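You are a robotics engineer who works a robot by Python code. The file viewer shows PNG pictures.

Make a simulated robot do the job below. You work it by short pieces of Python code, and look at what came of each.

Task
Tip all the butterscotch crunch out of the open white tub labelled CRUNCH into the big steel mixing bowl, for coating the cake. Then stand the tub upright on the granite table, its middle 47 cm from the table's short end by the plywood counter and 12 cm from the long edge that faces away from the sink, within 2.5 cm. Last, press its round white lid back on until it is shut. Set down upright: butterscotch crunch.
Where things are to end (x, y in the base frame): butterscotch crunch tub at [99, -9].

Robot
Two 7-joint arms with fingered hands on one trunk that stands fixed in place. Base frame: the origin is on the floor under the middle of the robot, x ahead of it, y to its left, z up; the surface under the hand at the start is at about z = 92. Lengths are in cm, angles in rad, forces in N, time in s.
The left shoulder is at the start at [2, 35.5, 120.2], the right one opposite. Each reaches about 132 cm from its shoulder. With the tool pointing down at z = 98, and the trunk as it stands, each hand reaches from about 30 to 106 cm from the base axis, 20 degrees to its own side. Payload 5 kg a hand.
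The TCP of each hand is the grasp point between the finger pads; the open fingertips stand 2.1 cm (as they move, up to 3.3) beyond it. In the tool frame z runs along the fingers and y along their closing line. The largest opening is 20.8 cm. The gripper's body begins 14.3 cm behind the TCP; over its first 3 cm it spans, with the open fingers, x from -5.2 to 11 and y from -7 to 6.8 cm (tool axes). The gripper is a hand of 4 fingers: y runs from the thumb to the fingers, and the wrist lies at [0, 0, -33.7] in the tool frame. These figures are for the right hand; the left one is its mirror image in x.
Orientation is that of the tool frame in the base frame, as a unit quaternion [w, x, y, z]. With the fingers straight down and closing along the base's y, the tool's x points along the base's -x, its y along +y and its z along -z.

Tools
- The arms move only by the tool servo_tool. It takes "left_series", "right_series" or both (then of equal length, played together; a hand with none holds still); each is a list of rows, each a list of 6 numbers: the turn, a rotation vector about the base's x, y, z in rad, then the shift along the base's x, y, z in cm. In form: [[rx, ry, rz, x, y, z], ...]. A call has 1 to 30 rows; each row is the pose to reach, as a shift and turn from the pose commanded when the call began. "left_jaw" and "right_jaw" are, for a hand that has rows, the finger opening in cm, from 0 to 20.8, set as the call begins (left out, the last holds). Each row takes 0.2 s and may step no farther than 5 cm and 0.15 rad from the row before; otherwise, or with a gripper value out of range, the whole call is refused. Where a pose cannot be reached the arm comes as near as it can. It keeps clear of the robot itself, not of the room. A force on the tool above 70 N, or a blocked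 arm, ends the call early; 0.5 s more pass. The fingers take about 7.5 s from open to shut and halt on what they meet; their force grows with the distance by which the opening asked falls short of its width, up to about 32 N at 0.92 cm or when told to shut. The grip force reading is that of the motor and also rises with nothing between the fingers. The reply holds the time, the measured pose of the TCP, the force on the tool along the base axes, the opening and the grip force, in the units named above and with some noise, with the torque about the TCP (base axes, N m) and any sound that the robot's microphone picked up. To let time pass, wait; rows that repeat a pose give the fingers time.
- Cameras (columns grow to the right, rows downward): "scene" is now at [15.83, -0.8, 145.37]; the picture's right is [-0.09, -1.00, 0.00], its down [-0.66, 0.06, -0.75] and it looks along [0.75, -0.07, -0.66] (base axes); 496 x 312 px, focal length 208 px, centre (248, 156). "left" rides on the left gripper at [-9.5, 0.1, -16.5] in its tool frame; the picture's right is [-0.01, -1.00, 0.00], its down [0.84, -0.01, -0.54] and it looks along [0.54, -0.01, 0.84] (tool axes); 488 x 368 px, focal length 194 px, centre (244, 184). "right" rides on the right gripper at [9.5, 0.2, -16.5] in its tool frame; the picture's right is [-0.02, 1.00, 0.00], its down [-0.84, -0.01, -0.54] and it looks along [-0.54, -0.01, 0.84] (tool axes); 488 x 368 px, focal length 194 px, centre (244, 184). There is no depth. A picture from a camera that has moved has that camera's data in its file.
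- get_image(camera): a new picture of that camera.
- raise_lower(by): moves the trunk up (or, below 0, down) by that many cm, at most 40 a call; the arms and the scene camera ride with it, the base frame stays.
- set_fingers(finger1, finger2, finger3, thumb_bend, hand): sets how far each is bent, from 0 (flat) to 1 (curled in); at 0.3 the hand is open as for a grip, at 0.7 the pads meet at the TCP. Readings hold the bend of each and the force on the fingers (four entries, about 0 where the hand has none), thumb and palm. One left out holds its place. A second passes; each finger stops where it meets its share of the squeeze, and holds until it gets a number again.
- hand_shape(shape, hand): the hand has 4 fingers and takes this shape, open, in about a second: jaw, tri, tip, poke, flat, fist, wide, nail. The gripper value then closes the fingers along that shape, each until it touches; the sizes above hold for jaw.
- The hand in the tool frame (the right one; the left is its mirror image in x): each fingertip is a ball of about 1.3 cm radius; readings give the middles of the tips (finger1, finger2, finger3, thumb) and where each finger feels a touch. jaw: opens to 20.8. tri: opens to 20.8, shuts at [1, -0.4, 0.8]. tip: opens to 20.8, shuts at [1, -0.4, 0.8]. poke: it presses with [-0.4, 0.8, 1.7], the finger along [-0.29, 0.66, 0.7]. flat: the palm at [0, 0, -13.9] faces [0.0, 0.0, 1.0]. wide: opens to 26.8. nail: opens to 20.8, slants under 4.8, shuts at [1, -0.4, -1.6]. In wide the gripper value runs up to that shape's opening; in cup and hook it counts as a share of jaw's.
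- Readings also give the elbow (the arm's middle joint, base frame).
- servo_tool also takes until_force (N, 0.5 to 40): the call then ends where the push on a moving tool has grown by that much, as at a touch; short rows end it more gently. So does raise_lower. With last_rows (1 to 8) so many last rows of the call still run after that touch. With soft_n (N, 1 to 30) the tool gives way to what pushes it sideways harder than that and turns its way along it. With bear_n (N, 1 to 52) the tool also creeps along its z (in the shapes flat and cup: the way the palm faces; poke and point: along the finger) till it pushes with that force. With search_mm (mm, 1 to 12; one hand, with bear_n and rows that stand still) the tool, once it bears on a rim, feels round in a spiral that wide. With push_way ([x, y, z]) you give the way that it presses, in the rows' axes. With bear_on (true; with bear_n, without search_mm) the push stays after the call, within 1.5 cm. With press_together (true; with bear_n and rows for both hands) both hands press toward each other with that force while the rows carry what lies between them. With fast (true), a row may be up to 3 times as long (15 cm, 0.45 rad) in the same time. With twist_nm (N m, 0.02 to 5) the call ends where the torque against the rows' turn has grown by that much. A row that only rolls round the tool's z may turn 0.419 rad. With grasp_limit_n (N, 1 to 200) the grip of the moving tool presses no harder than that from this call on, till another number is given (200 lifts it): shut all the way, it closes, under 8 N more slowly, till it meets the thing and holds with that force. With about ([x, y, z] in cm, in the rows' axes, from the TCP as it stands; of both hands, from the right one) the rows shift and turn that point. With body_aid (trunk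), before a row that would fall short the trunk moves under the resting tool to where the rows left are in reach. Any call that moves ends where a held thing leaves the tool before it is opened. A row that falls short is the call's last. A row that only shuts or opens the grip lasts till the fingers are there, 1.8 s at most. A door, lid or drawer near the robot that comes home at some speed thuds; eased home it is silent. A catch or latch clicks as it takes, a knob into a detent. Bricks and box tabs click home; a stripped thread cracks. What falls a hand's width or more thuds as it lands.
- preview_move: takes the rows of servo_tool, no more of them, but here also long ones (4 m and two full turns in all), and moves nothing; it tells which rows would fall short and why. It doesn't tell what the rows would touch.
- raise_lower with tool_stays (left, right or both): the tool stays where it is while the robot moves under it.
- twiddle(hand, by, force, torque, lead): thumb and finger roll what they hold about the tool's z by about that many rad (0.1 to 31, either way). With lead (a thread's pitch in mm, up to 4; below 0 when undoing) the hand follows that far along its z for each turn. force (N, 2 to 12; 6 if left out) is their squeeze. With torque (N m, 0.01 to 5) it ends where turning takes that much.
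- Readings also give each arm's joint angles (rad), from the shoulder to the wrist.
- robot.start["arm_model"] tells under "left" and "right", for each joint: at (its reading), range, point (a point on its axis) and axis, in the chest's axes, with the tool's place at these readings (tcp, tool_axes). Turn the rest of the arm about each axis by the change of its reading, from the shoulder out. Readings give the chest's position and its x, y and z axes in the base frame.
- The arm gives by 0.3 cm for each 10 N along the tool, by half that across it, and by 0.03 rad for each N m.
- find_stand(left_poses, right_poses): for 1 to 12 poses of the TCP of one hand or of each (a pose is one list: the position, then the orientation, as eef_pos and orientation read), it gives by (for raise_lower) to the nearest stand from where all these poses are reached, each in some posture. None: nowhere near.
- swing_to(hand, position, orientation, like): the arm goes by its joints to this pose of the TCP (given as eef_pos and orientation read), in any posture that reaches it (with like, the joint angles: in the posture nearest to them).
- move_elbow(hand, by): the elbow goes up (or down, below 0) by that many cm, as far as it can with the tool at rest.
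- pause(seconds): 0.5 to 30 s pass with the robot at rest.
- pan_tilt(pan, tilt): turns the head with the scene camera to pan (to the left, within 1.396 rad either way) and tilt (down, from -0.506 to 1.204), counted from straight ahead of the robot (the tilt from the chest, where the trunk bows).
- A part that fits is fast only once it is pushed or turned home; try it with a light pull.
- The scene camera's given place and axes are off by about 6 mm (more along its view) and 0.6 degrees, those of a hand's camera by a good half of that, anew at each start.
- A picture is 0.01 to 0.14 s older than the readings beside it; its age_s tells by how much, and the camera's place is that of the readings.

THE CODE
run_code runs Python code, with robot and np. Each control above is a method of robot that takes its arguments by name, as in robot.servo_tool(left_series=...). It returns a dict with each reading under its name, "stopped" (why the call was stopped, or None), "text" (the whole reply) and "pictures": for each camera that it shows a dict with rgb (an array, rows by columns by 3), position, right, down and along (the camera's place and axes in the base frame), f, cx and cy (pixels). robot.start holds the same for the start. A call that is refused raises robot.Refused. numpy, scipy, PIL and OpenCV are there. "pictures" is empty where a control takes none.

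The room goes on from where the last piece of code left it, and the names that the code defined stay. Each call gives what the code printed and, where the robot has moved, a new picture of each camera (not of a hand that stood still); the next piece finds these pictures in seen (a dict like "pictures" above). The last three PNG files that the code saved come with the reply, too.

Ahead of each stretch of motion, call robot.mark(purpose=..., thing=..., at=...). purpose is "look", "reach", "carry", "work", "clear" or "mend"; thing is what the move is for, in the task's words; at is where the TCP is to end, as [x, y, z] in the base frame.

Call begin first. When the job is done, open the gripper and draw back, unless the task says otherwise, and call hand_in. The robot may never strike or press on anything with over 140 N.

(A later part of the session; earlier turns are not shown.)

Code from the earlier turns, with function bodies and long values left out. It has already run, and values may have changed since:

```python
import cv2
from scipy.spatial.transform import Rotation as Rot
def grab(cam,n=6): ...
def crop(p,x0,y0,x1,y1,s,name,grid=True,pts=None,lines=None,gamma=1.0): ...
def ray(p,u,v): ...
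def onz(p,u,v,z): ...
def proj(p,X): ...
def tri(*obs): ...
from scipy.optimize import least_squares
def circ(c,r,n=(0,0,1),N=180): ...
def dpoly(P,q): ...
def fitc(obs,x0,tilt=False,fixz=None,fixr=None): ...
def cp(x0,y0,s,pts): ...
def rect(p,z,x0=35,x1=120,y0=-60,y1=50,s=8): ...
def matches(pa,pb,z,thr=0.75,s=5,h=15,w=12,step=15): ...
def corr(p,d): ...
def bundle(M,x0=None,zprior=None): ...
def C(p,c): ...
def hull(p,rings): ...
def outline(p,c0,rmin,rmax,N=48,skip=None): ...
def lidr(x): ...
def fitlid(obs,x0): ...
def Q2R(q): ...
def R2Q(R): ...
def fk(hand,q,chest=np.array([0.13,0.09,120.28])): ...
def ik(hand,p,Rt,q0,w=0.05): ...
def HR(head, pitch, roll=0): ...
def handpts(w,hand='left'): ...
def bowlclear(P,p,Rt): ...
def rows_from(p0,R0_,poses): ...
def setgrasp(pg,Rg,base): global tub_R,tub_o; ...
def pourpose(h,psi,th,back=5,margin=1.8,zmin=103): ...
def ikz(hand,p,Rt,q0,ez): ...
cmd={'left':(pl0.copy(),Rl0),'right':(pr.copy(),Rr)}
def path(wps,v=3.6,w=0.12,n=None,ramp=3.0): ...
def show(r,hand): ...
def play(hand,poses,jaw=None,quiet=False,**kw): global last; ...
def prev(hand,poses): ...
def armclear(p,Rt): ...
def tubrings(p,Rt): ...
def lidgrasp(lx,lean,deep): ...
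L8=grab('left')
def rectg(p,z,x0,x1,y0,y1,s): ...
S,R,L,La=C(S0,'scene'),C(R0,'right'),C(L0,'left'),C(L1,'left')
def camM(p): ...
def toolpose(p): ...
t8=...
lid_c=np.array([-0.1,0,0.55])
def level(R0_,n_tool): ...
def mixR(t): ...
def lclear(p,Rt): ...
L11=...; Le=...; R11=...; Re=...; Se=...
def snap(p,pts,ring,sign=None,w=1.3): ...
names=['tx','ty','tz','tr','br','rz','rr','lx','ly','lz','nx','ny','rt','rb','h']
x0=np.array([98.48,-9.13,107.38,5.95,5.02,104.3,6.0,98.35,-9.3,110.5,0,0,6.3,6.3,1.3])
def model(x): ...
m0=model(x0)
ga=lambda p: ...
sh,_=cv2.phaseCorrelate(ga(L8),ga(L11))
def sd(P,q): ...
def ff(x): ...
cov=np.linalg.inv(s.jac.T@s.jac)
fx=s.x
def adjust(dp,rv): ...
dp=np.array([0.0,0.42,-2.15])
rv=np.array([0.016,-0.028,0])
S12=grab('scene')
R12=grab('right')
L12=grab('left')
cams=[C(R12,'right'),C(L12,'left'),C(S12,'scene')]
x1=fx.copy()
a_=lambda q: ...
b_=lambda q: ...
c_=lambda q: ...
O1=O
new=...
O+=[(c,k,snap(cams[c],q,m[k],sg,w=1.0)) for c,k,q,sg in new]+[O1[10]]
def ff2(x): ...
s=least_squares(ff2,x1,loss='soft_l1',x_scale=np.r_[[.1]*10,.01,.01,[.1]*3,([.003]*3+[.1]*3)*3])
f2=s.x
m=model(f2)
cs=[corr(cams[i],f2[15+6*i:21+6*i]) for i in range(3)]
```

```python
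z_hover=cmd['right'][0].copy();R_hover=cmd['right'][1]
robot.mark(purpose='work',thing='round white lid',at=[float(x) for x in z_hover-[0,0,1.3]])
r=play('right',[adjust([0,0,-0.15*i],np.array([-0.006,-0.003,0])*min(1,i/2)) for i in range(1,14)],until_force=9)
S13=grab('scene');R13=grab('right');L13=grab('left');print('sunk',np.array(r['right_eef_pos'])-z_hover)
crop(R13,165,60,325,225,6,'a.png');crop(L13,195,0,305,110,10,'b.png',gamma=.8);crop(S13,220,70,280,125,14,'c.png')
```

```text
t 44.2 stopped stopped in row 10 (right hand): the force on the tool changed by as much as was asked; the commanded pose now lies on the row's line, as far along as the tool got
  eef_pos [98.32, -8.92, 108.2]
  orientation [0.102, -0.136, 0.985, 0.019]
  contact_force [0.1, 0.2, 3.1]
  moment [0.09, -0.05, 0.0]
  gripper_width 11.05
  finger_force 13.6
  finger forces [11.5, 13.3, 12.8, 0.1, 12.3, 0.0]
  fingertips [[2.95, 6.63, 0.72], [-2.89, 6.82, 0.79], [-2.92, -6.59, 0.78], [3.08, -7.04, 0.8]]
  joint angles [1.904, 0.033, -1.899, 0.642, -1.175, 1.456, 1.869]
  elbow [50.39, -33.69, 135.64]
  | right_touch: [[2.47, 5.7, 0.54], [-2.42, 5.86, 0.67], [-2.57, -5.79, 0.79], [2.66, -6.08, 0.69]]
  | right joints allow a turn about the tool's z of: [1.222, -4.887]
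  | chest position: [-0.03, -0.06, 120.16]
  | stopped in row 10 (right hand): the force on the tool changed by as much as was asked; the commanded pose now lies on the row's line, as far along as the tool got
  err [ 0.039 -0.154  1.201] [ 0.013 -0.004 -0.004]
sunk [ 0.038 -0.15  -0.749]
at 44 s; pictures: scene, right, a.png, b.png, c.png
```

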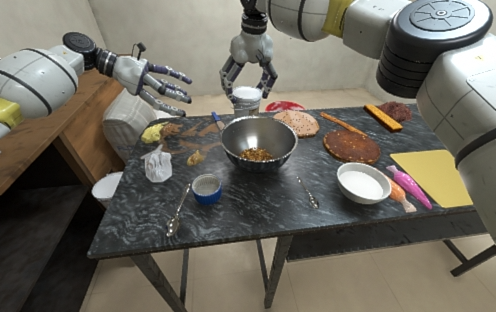

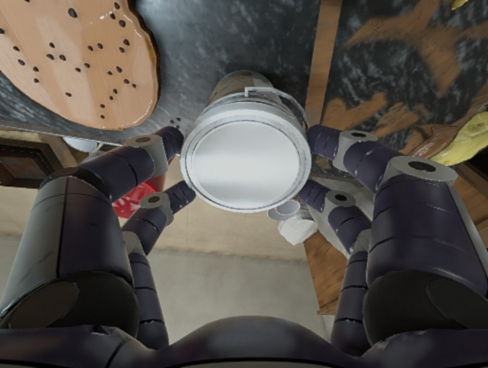

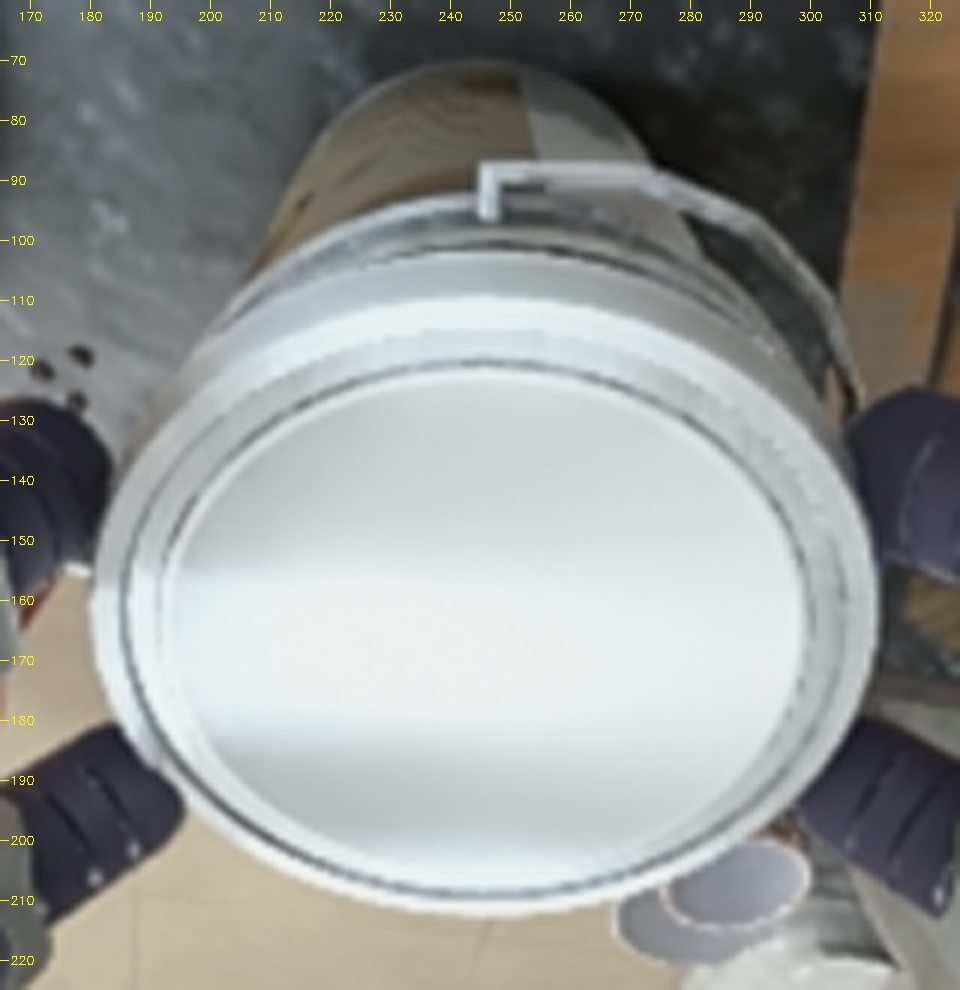

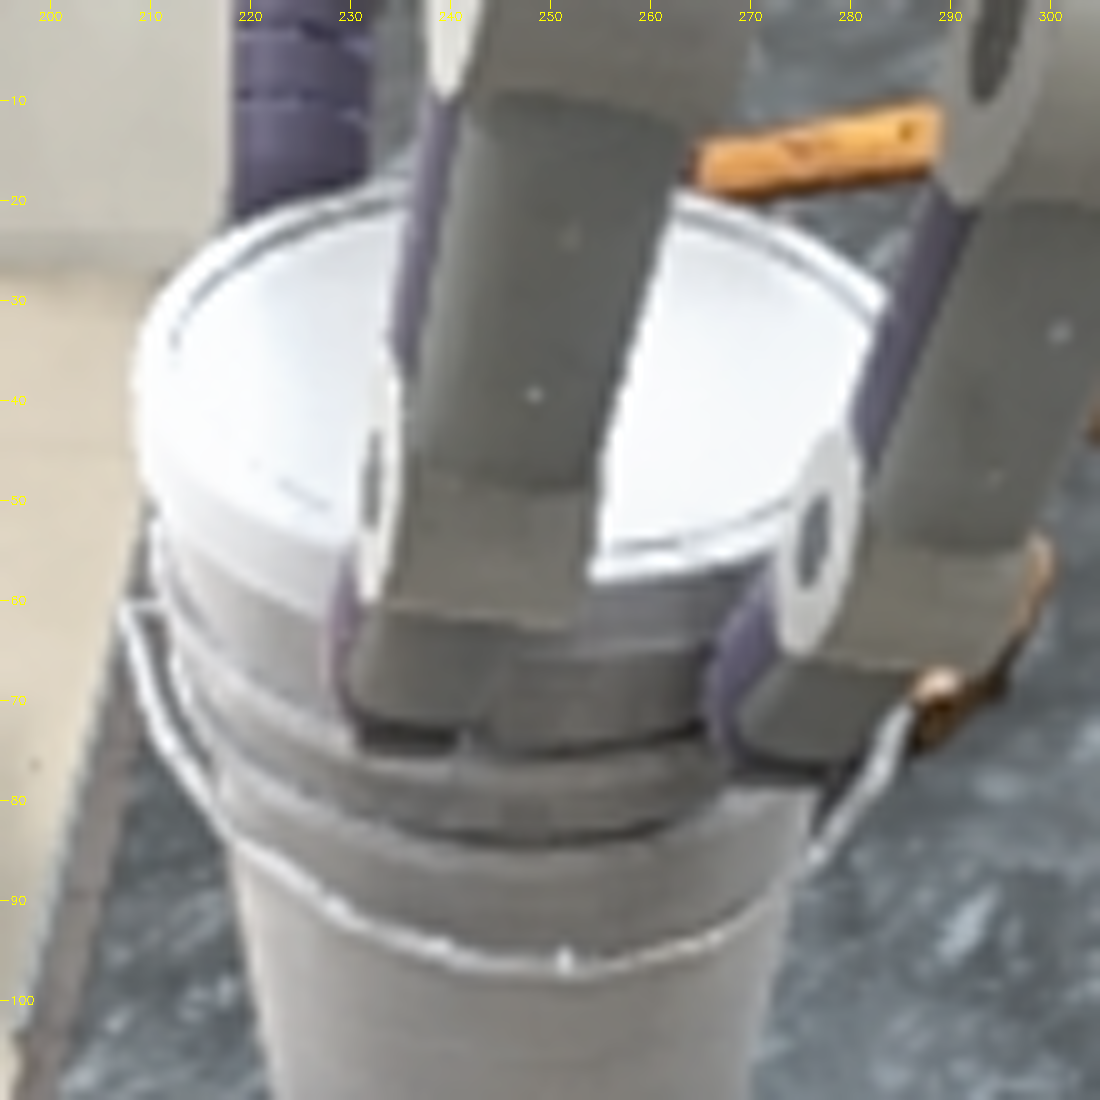

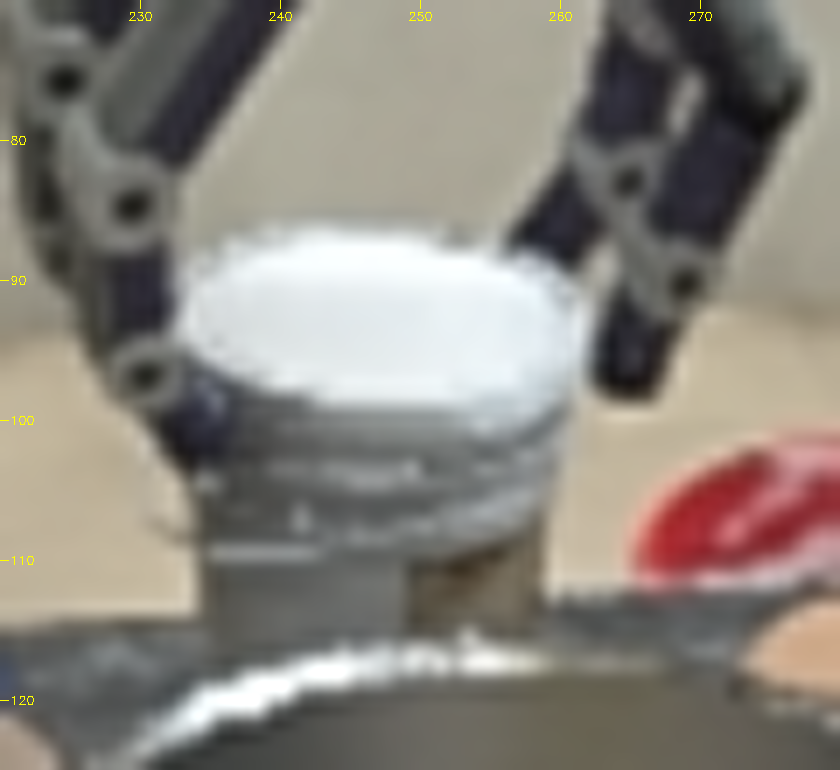

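```python
O2=O
cams=[C(R13,'right'),C(L13,'left'),C(S13,'scene')]
x1=f2.copy();x1[7:10]+=[0,-.1,-.55];x1[11]=-.03;m=model(x1)
b_=lambda q:cp(195,0,10,q)
O=[(0,k,snap(cams[0],q,m[k],-1,w=.8)) for _,k,q in O1[:2]]+[O1[6],O1[7],O1[11],O1[10]]
new=[(0,'rib',a_([(240,298),(300,243),(370,208),(440,193),(560,197),(700,255)]),None),
(0,'base',a_([(350,115),(410,75),(485,60),(560,76),(620,115)]),-1),
(1,'top',b_([(605,584),(670,576),(740,560),(133,375),(160,295),(230,228),(385,182),(700,191),(870,276)]),-1),
(1,'bot',b_([(570,660),(630,656),(690,646),(290,617),(230,586)]),-1),
(2,'top',c_([(220,255),(300,231),(400,230),(480,243),(586,320),(270,392),(380,404),(480,402)]),-1)]
O+=[(c,k,snap(cams[c],q,m[k],sg,w=1.0)) for c,k,q,sg in new]
s=least_squares(ff2,x1,loss='soft_l1',x_scale=np.r_[[.1]*10,.01,.01,[.1]*3,([.003]*3+[.1]*3)*3])
print(dict(zip(names,np.round(s.x[:15],3).tolist())),np.sqrt(np.mean(s.fun**2)));print('lid - rim',s.x[7:10]-s.x[:3]);f3=s.x
gb=lambda p,b:cv2.cvtColor(p['rgb'],cv2.COLOR_RGB2GRAY).astype(np.float32)[b[1]:b[3],b[0]:b[2]]
def shift(pa,pb,b):
    W=np.eye(2,3,dtype=np.float32);c,W=cv2.findTransformECC(gb(pa,b),gb(pb,b),W,cv2.MOTION_TRANSLATION,(3,100,1e-6),None,1);return W[:,2],round(c,3)
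print('tub',shift(L12,L13,(212,80,282,135)),'table',shift(L12,L13,(165,135,320,200)))
print(toolpose(R13)[0]-toolpose(R12)[0],(toolpose(R13)[1]*toolpose(R12)[1].inv()).as_rotvec())
```

```text
{'tx': 98.404, 'ty': -8.956, 'tz': 107.374, 'tr': 5.983, 'br': 4.944, 'rz': 104.292, 'rr': 6.118, 'lx': 98.441, 'ly': -9.125, 'lz': 107.709, 'nx': -0.006, 'ny': -0.027, 'rt': 6.196, 'rb': 6.37, 'h': 1.009} 0.962500128336479
lid - rim [ 0.037 -0.169  0.336]
tub (array([-0.155,  0.147], dtype=float32), 0.984) table (array([-0.051, -0.263], dtype=float32), 0.99)
[-0.056 -0.073 -0.531] [ 0.008 -0.006  0.   ]
at 44 s; pictures: none, as the robot has not moved
```

```python
z13=cmd['right'][0].copy()
poses=[adjust([0,.06,.16],[0,0,0]),adjust([-.02,.2,.18],[-.002,.002,0]),adjust([-.03,.26,.08],[-.005,.003,0])]
poses+=[adjust([-.03,.26,.08-.15*i],[max(-.018,-.005-.004*i),.003,0]) for i in range(1,13)]
r=play('right',poses,until_force=12)
S14=grab('scene');R14=grab('right');L14=grab('left');print('sunk',np.array(r['right_eef_pos'])-z13,toolpose(R14)[0]-toolpose(R13)[0])
print('tub',shift(L12,L14,(212,84,282,135)),'table',shift(L12,L14,(165,135,320,200)))
crop(R14,165,60,325,225,6,'a.png');crop(L14,195,0,305,110,10,'b.png',gamma=.8);crop(S14,220,70,280,125,14,'c.png')
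```

```text
t 47.3 stopped stopped in row 13 (right hand): the force on the tool changed by as much as was asked; the commanded pose now lies on the row's line, as far along as the tool got
  eef_pos [98.25, -8.65, 107.8]
  orientation [0.101, -0.139, 0.985, 0.006]
  contact_force [-0.2, -0.4, 2.9]
  moment [0.07, 0.0, 0.02]
  gripper_width 10.98
  finger_force 13.6
  finger forces [11.0, 13.5, 12.7, 0.1, 12.3, 0.0]
  fingertips [[2.89, 6.53, 0.79], [-2.89, 6.82, 0.79], [-2.92, -6.59, 0.78], [3.08, -7.04, 0.8]]
  joint angles [1.901, 0.014, -1.909, 0.632, -1.19, 1.463, 1.871]
  elbow [50.91, -32.74, 135.53]
  | right_touch: [[2.47, 5.74, 0.42], [-2.41, 5.91, 0.71], [-2.64, -5.8, 0.85], [2.55, -6.1, 0.55]]
  | right joints allow a turn about the tool's z of: [1.222, -4.887]
  | chest position: [-0.03, -0.07, 120.16]
  | stopped in row 13 (right hand): the force on the tool changed by as much as was asked; the commanded pose now lies on the row's line, as far along as the tool got
  err [-0.042  0.001  1.318] [-0.008 -0.005  0.003]
sunk [-0.07  0.27 -0.4 ] [ 0.     0.134 -0.614]
tub (array([0.135, 0.367], dtype=float32), 0.971) table (array([-0.12 ,  0.054], dtype=float32), 0.996)
at 47 s; pictures: scene, right, a.png, b.png, c.png
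```

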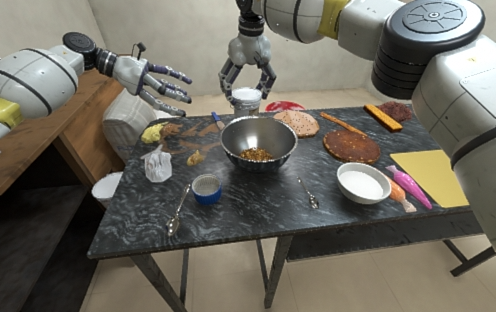

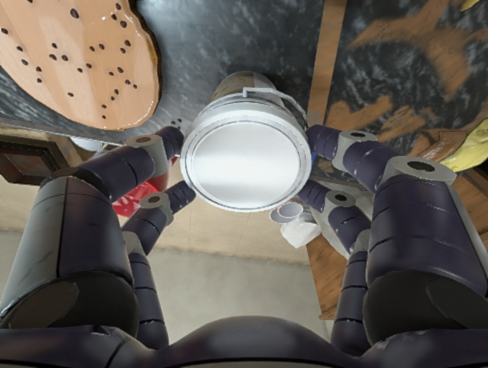

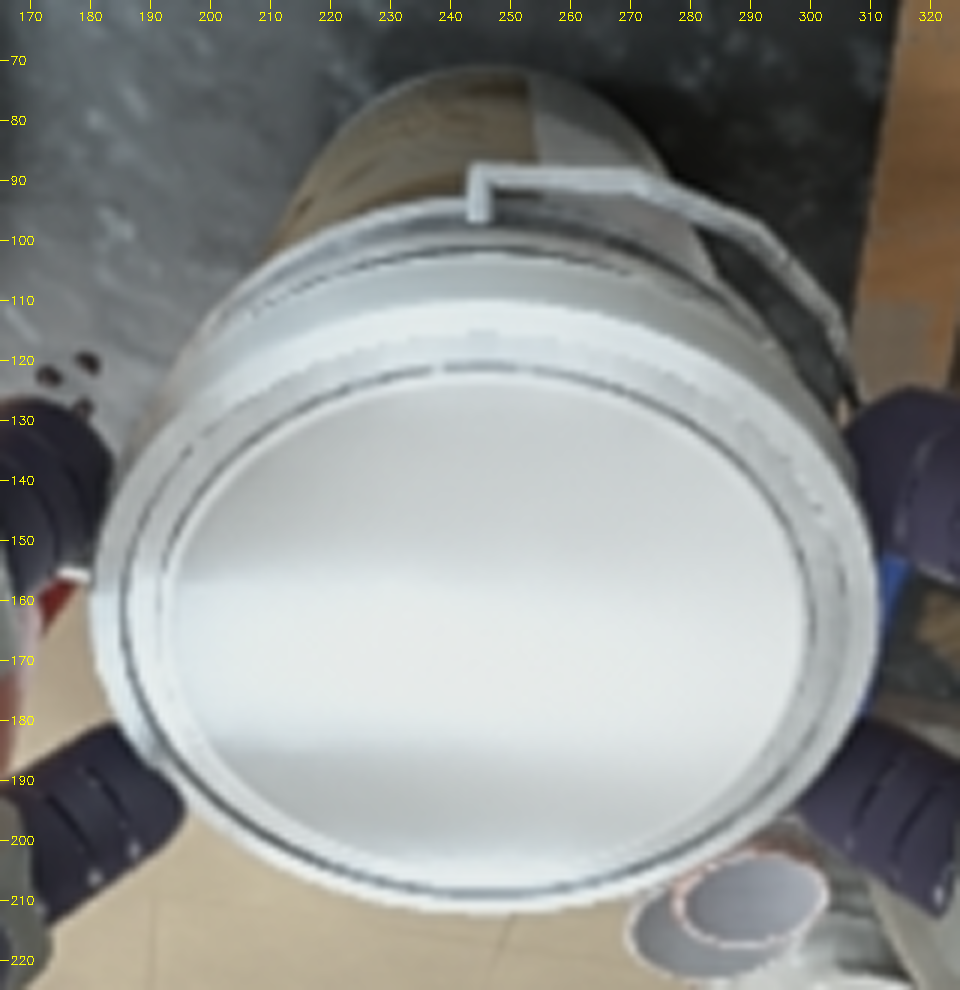

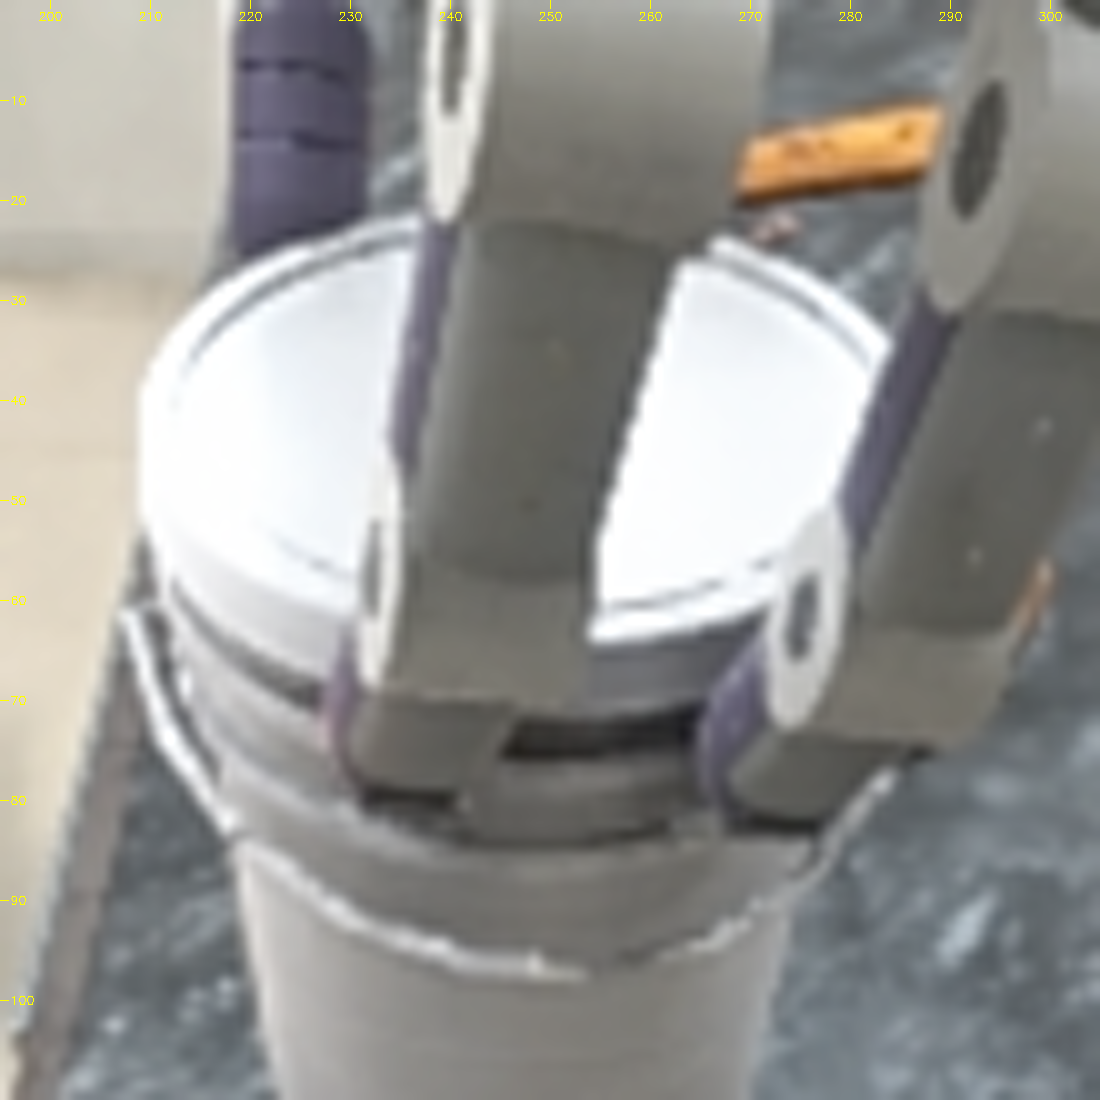

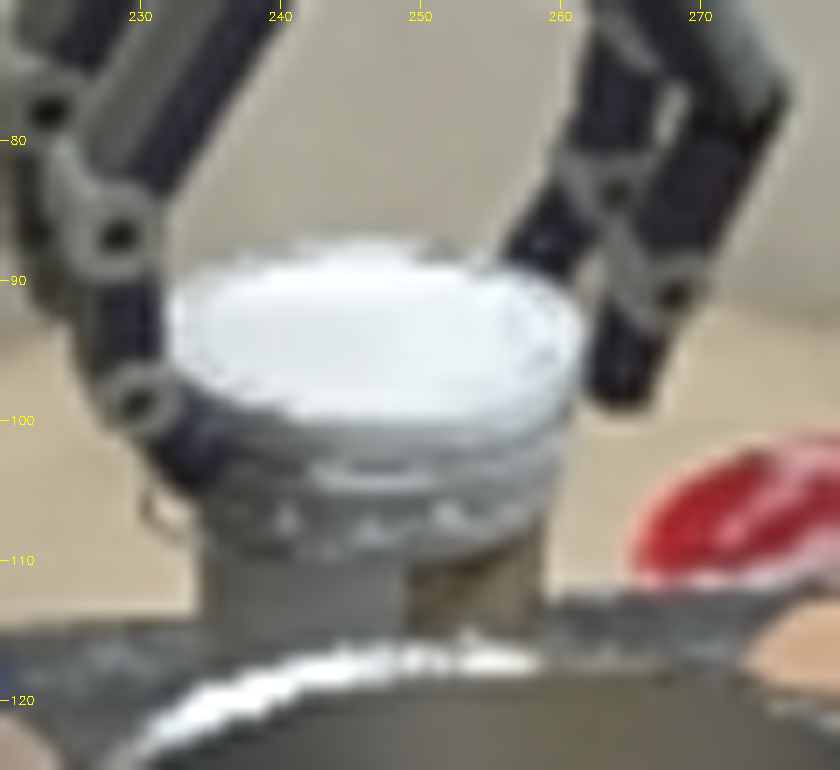

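```python
z14=cmd['right'][0].copy();R14c=cmd['right'][1]
poses=[adjust([0,0,-d],[0,0,0]) for d in(.1,.3,.55,.8,1.0,1.2,1.3,1.3,1.3)]
r=play('right',poses,jaw=0,grasp_limit_n=22)
S15=grab('scene');R15=grab('right');L15=grab('left');print('sunk',np.array(r['right_eef_pos'])-z14,toolpose(R15)[0]-toolpose(R14)[0])
print([k for k in r.keys() if not k.startswith(('left_','right_'))])
crop(R15,165,60,325,225,6,'a.png');crop(L15,195,0,305,110,10,'b.png',gamma=.8);crop(S15,220,70,280,125,14,'c.png')
```

```text
t 49.2 stopped None
  eef_pos [98.3, -8.8, 107.5]
  orientation [0.102, -0.137, 0.985, 0.004]
  contact_force [2.2, -0.1, 19.8]
  moment [-0.12, -0.25, -0.02]
  gripper_width 10.85
  finger_force 22.1
  finger forces [16.1, 21.9, 21.1, 0.1, 18.3, 0.0]
  fingertips [[2.89, 6.36, 0.79], [-2.89, 6.73, 0.78], [-2.92, -6.59, 0.78], [2.95, -6.83, 0.8]]
  joint angles [1.897, 0.017, -1.909, 0.639, -1.194, 1.456, 1.876]
  elbow [50.77, -32.86, 135.11]
  | left_mean force: [0.24, 0.21, -0.44]
  | right_mean force: [1.34, -0.2, 20.03]
  | right_touch: [[2.52, 5.68, 0.24], [-2.34, 6.03, 0.63], [-2.61, -5.76, 0.69], [2.52, -6.14, 0.46]]
  | right joints allow a turn about the tool's z of: [1.222, -4.887]
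  | chest position: [-0.14, -0.06, 120.27]
  | heard: snap
  err [ 0.05 -0.15  1.  ] [-0.003 -0.003 -0.004]
sunk [ 0.05 -0.15 -0.3 ] [-0.005  0.078 -0.298]
['stopped', 'text', 'time_s', "right joints allow a turn about the tool's z of", 'trunk travel left (down, up)', 'chest position', 'chest axes', 'head pan, tilt', 'heard', 'pictures']
at 49 s; pictures: scene, a.png, b.png, c.png
```

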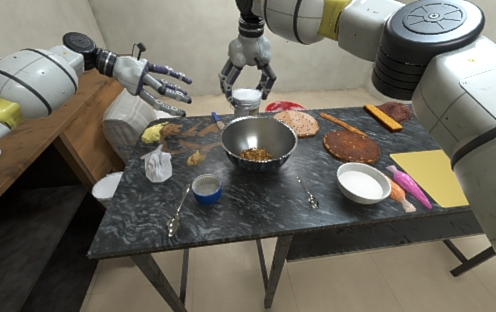

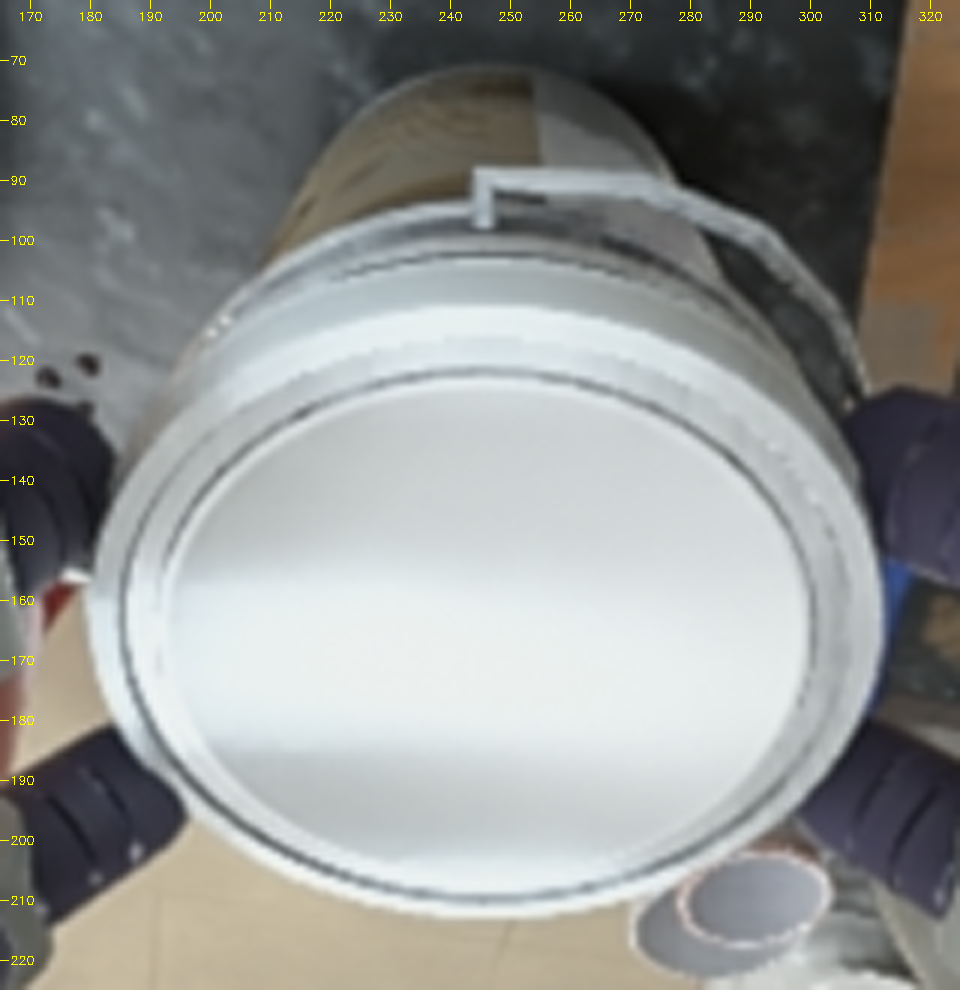

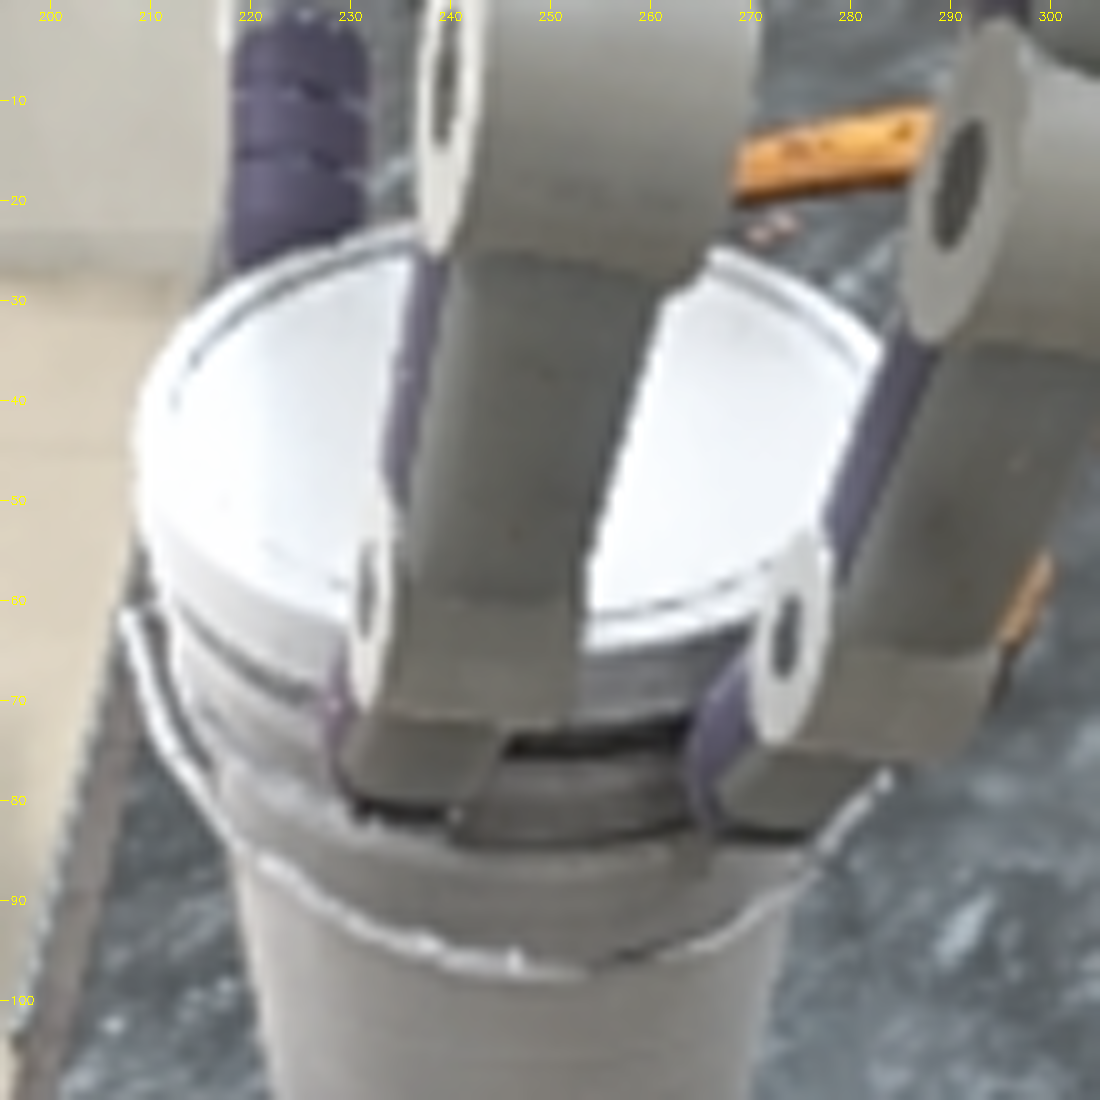

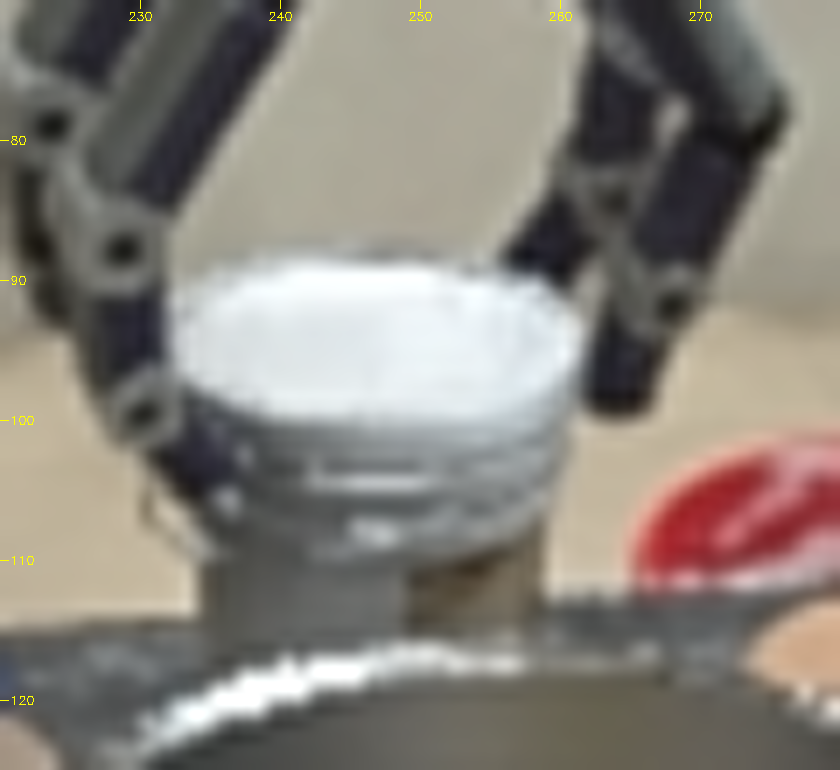

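```python
end=(np.array([84,-14,122.]),HR(14,75))
robot.mark(purpose='clear',thing='round white lid',at=[float(x) for x in end[0]])
r=play('right',[adjust([0.02*d,-0.06*d,d],[0,0,0]) for d in(.45,.85,1.0)],quiet=True);print(r['right_contact_force'],r['right_eef_pos'],r.get('heard'))
p0,Rq=cmd['right']
poses=[(p0,Rq)]*3+path([cmd['right'],(p0+[-0.2,0,4.5],Rq),end],v=3.2)
t=robot.preview_move(right_series=rows_from(*cmd['right'],poses))['text'];print(t)
if 'short' not in t and r['stopped'] is None and not r.get('heard'):
    r=play('right',poses,jaw=18)
S16=grab('scene');R16=grab('right');L16=grab('left')
crop(S16,0,0,496,312,3,'a.png');crop(L16,190,0,310,145,7,'b.png',gamma=.9);crop(R16,0,0,488,368,3,'c.png')
```

```text
[1.2, -0.1, 3.1] [98.4, -8.7, 107.55] None
every row is in reach
right fingertips at the last pose, as now bent (base frame): [[79.9, -8.4, 120.4], [85.3, -6.7, 121.8], [88.5, -19.7, 121.8], [83.0, -21.3, 120.4]]
t 54.7 stopped None
  eef_pos [83.99, -13.89, 122.08]
  orientation [0.126, -0.123, 0.984, 0.014]
  contact_force [-0.2, -0.3, 0.6]
  moment [0.01, 0.02, -0.01]
  gripper_width 17.92
  finger_force 0.0
  finger forces [0.0, 0.0, 0.0, 0.0, 0.0, 0.0]
  fingertips [[2.9, 10.31, 0.83], [-2.93, 10.27, 0.78], [-2.94, -10.27, 0.89], [2.88, -10.37, 0.79]]
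  joint angles [2.178, 0.342, -1.862, 1.258, -1.161, 1.478, 2.183]
  elbow [42.99, -49.45, 147.3]
  | right joints allow a turn about the tool's z of: [0.873, -5.236]
  | chest position: [0.04, -0.06, 120.13]
  err [-0.01  0.11  0.08] [-0.005  0.006  0.004]
at 55 s; pictures: scene, right, a.png, b.png, c.png
```

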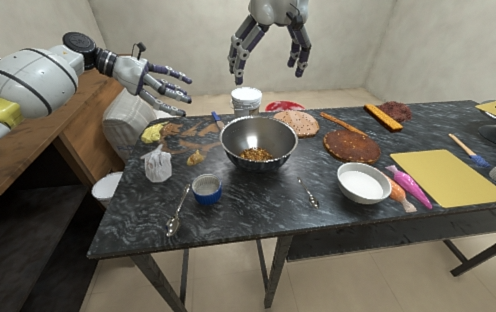

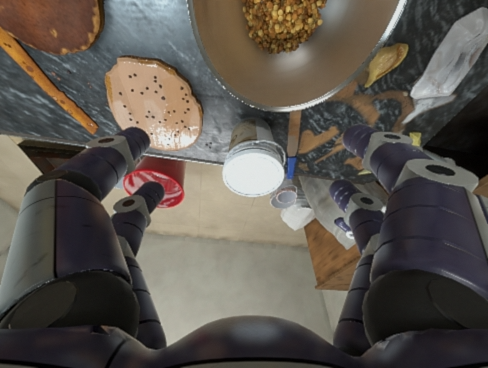

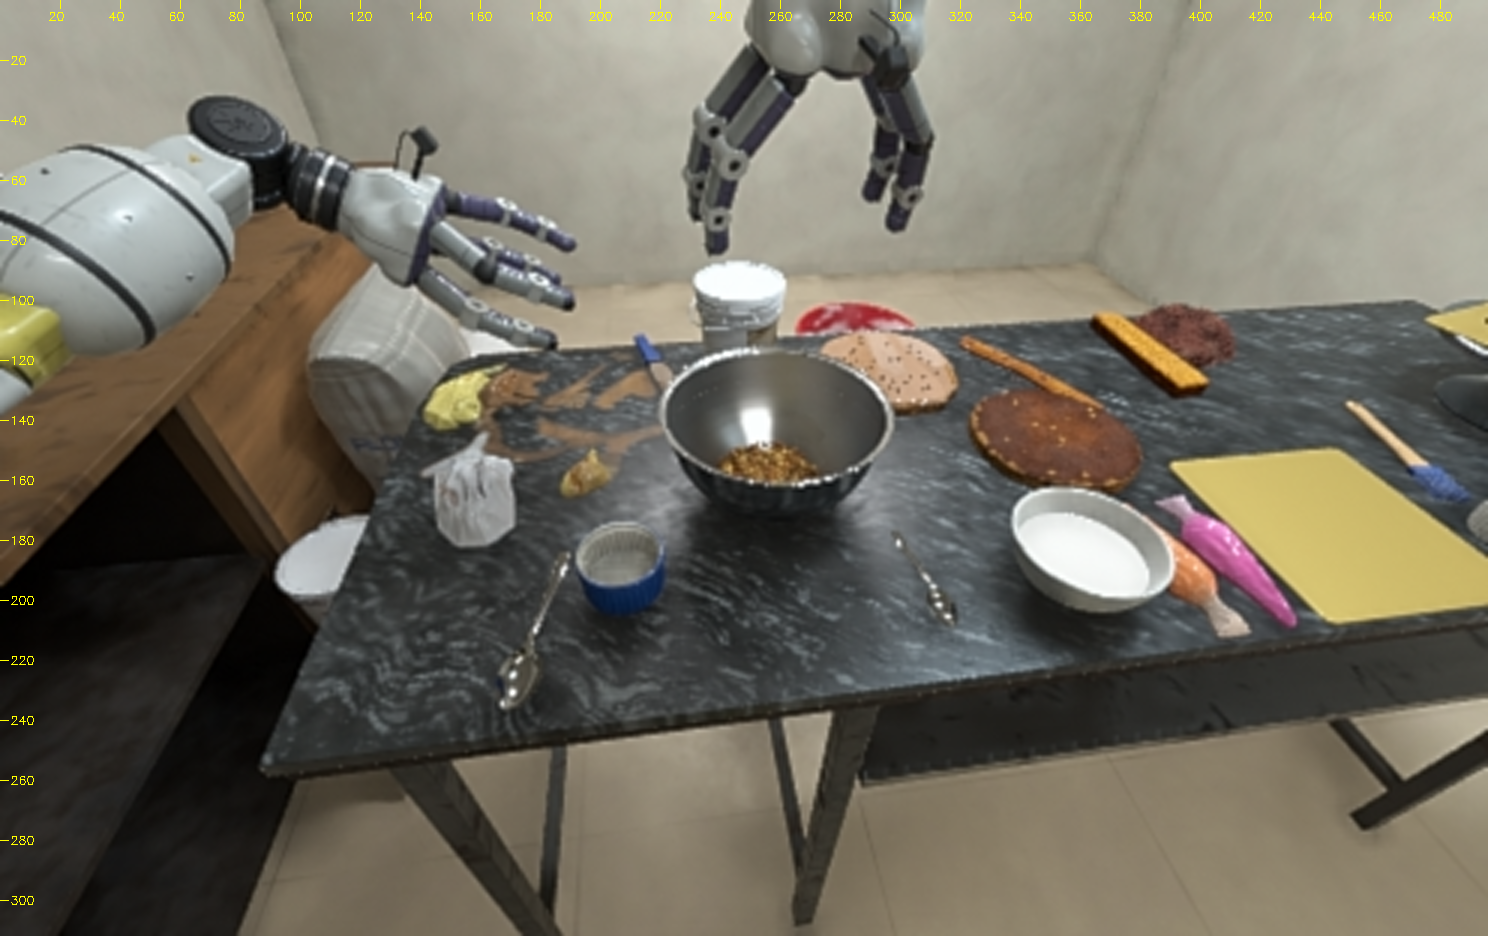

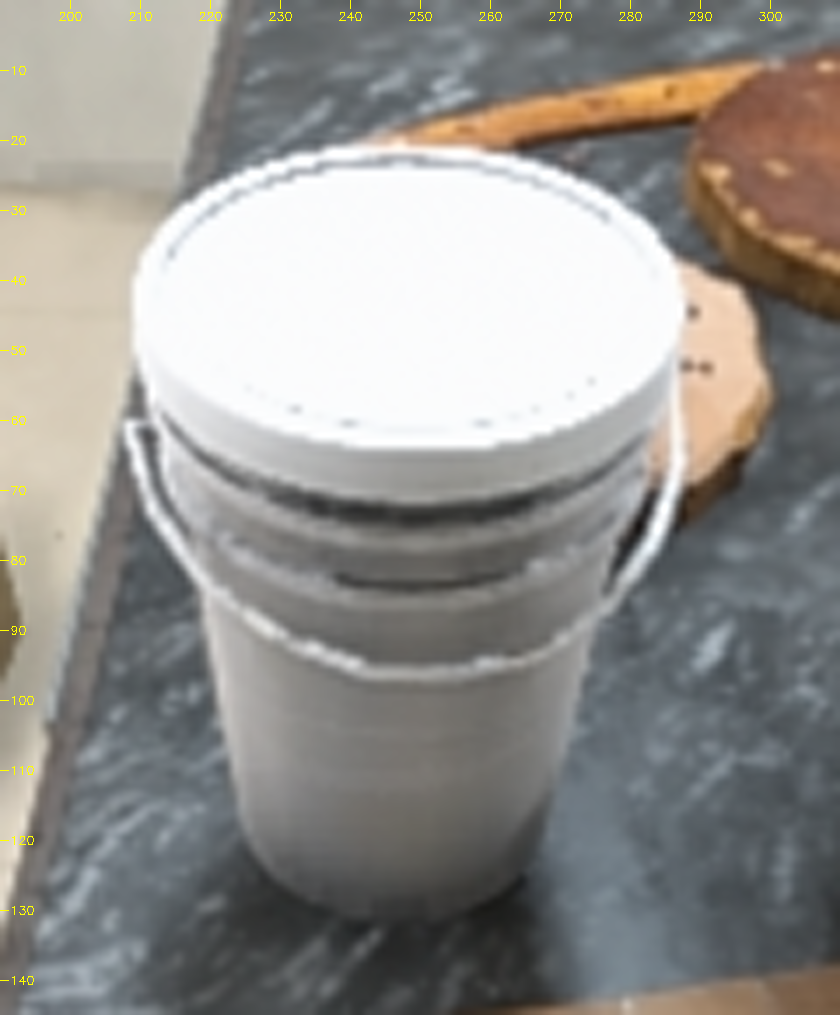

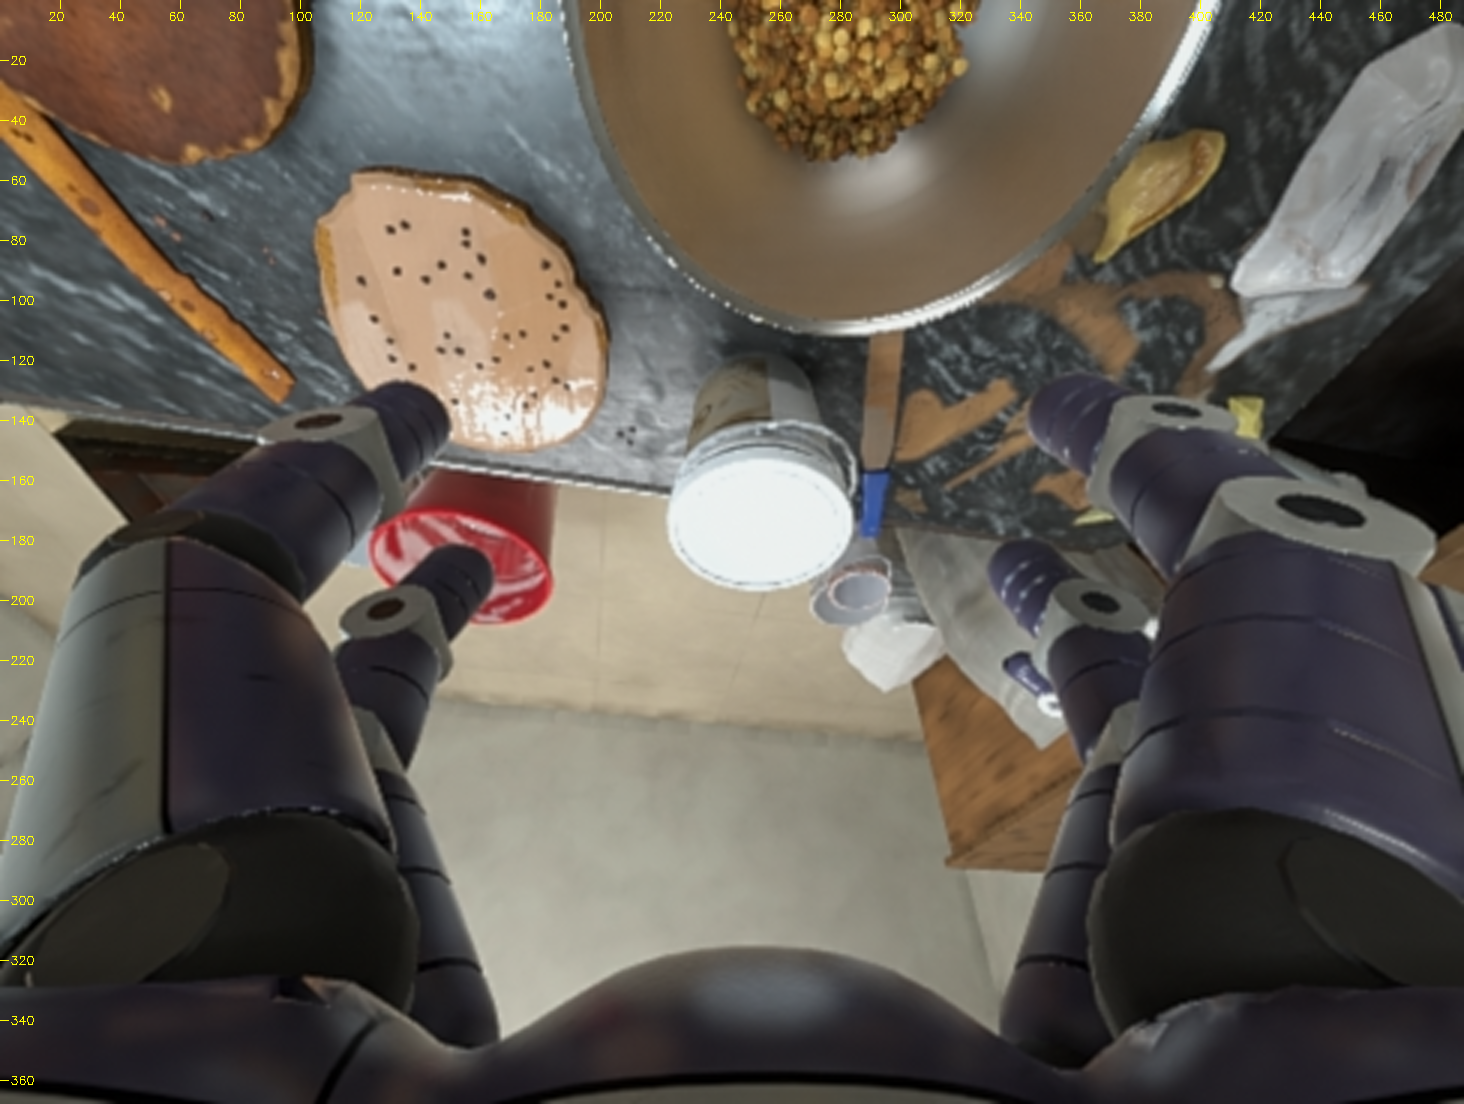

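```python
Lf,Rf=C(L16,'left'),C(R16,'right')
ring=circ([98.45,-9,107.55],6.2)
qL=snap(Lf,cp(190,0,7,[(132,300),(160,225),(250,168),(400,142),(540,160),(640,215),(686,300),(620,395),(530,435),(410,448),(300,436)]),ring,-1,w=1)
qR=snap(Rf,np.array([(668,520),(690,565),(755,590),(825,570),(854,520),(765,458),(710,470),(820,473)])/3,ring,-1,w=1)
x,e=fitc([(Lf,qL),(Rf,qR)],[98.45,-9,107.55,6.2,0,0],tilt=True);print('lid top: centre, radius, slope',x,e)
far=np.array([onz(La,125+u/4,v/4,92) for u,v in[(130,390),(300,332),(600,230),(760,172),(1000,85),(1190,15)]])[:,:2]
lef=np.array([onz(La,u/3,v/3,92) for u,v in[(470,690),(520,840),(575,1000)]]+[onz(L,u/3,v/3,92) for u,v in[(676,20),(680,250),(683,450)]])[:,:2]
for nm,P in(('far long edge',far),('short end',lef)):
    n=np.linalg.svd(P-P.mean(0))[2][1];print(nm,abs((x[:2]-P.mean(0))@n))
```

```text
lid top: centre, radius, slope [ 98.37  -9.09 107.8    6.27   0.     0.01] 0.28
far long edge 11.8799699696821
short end 47.17081161901013
at 55 s; pictures: none, as the robot has not moved
```

Request:
hand_in()

```text
Handed in.
```

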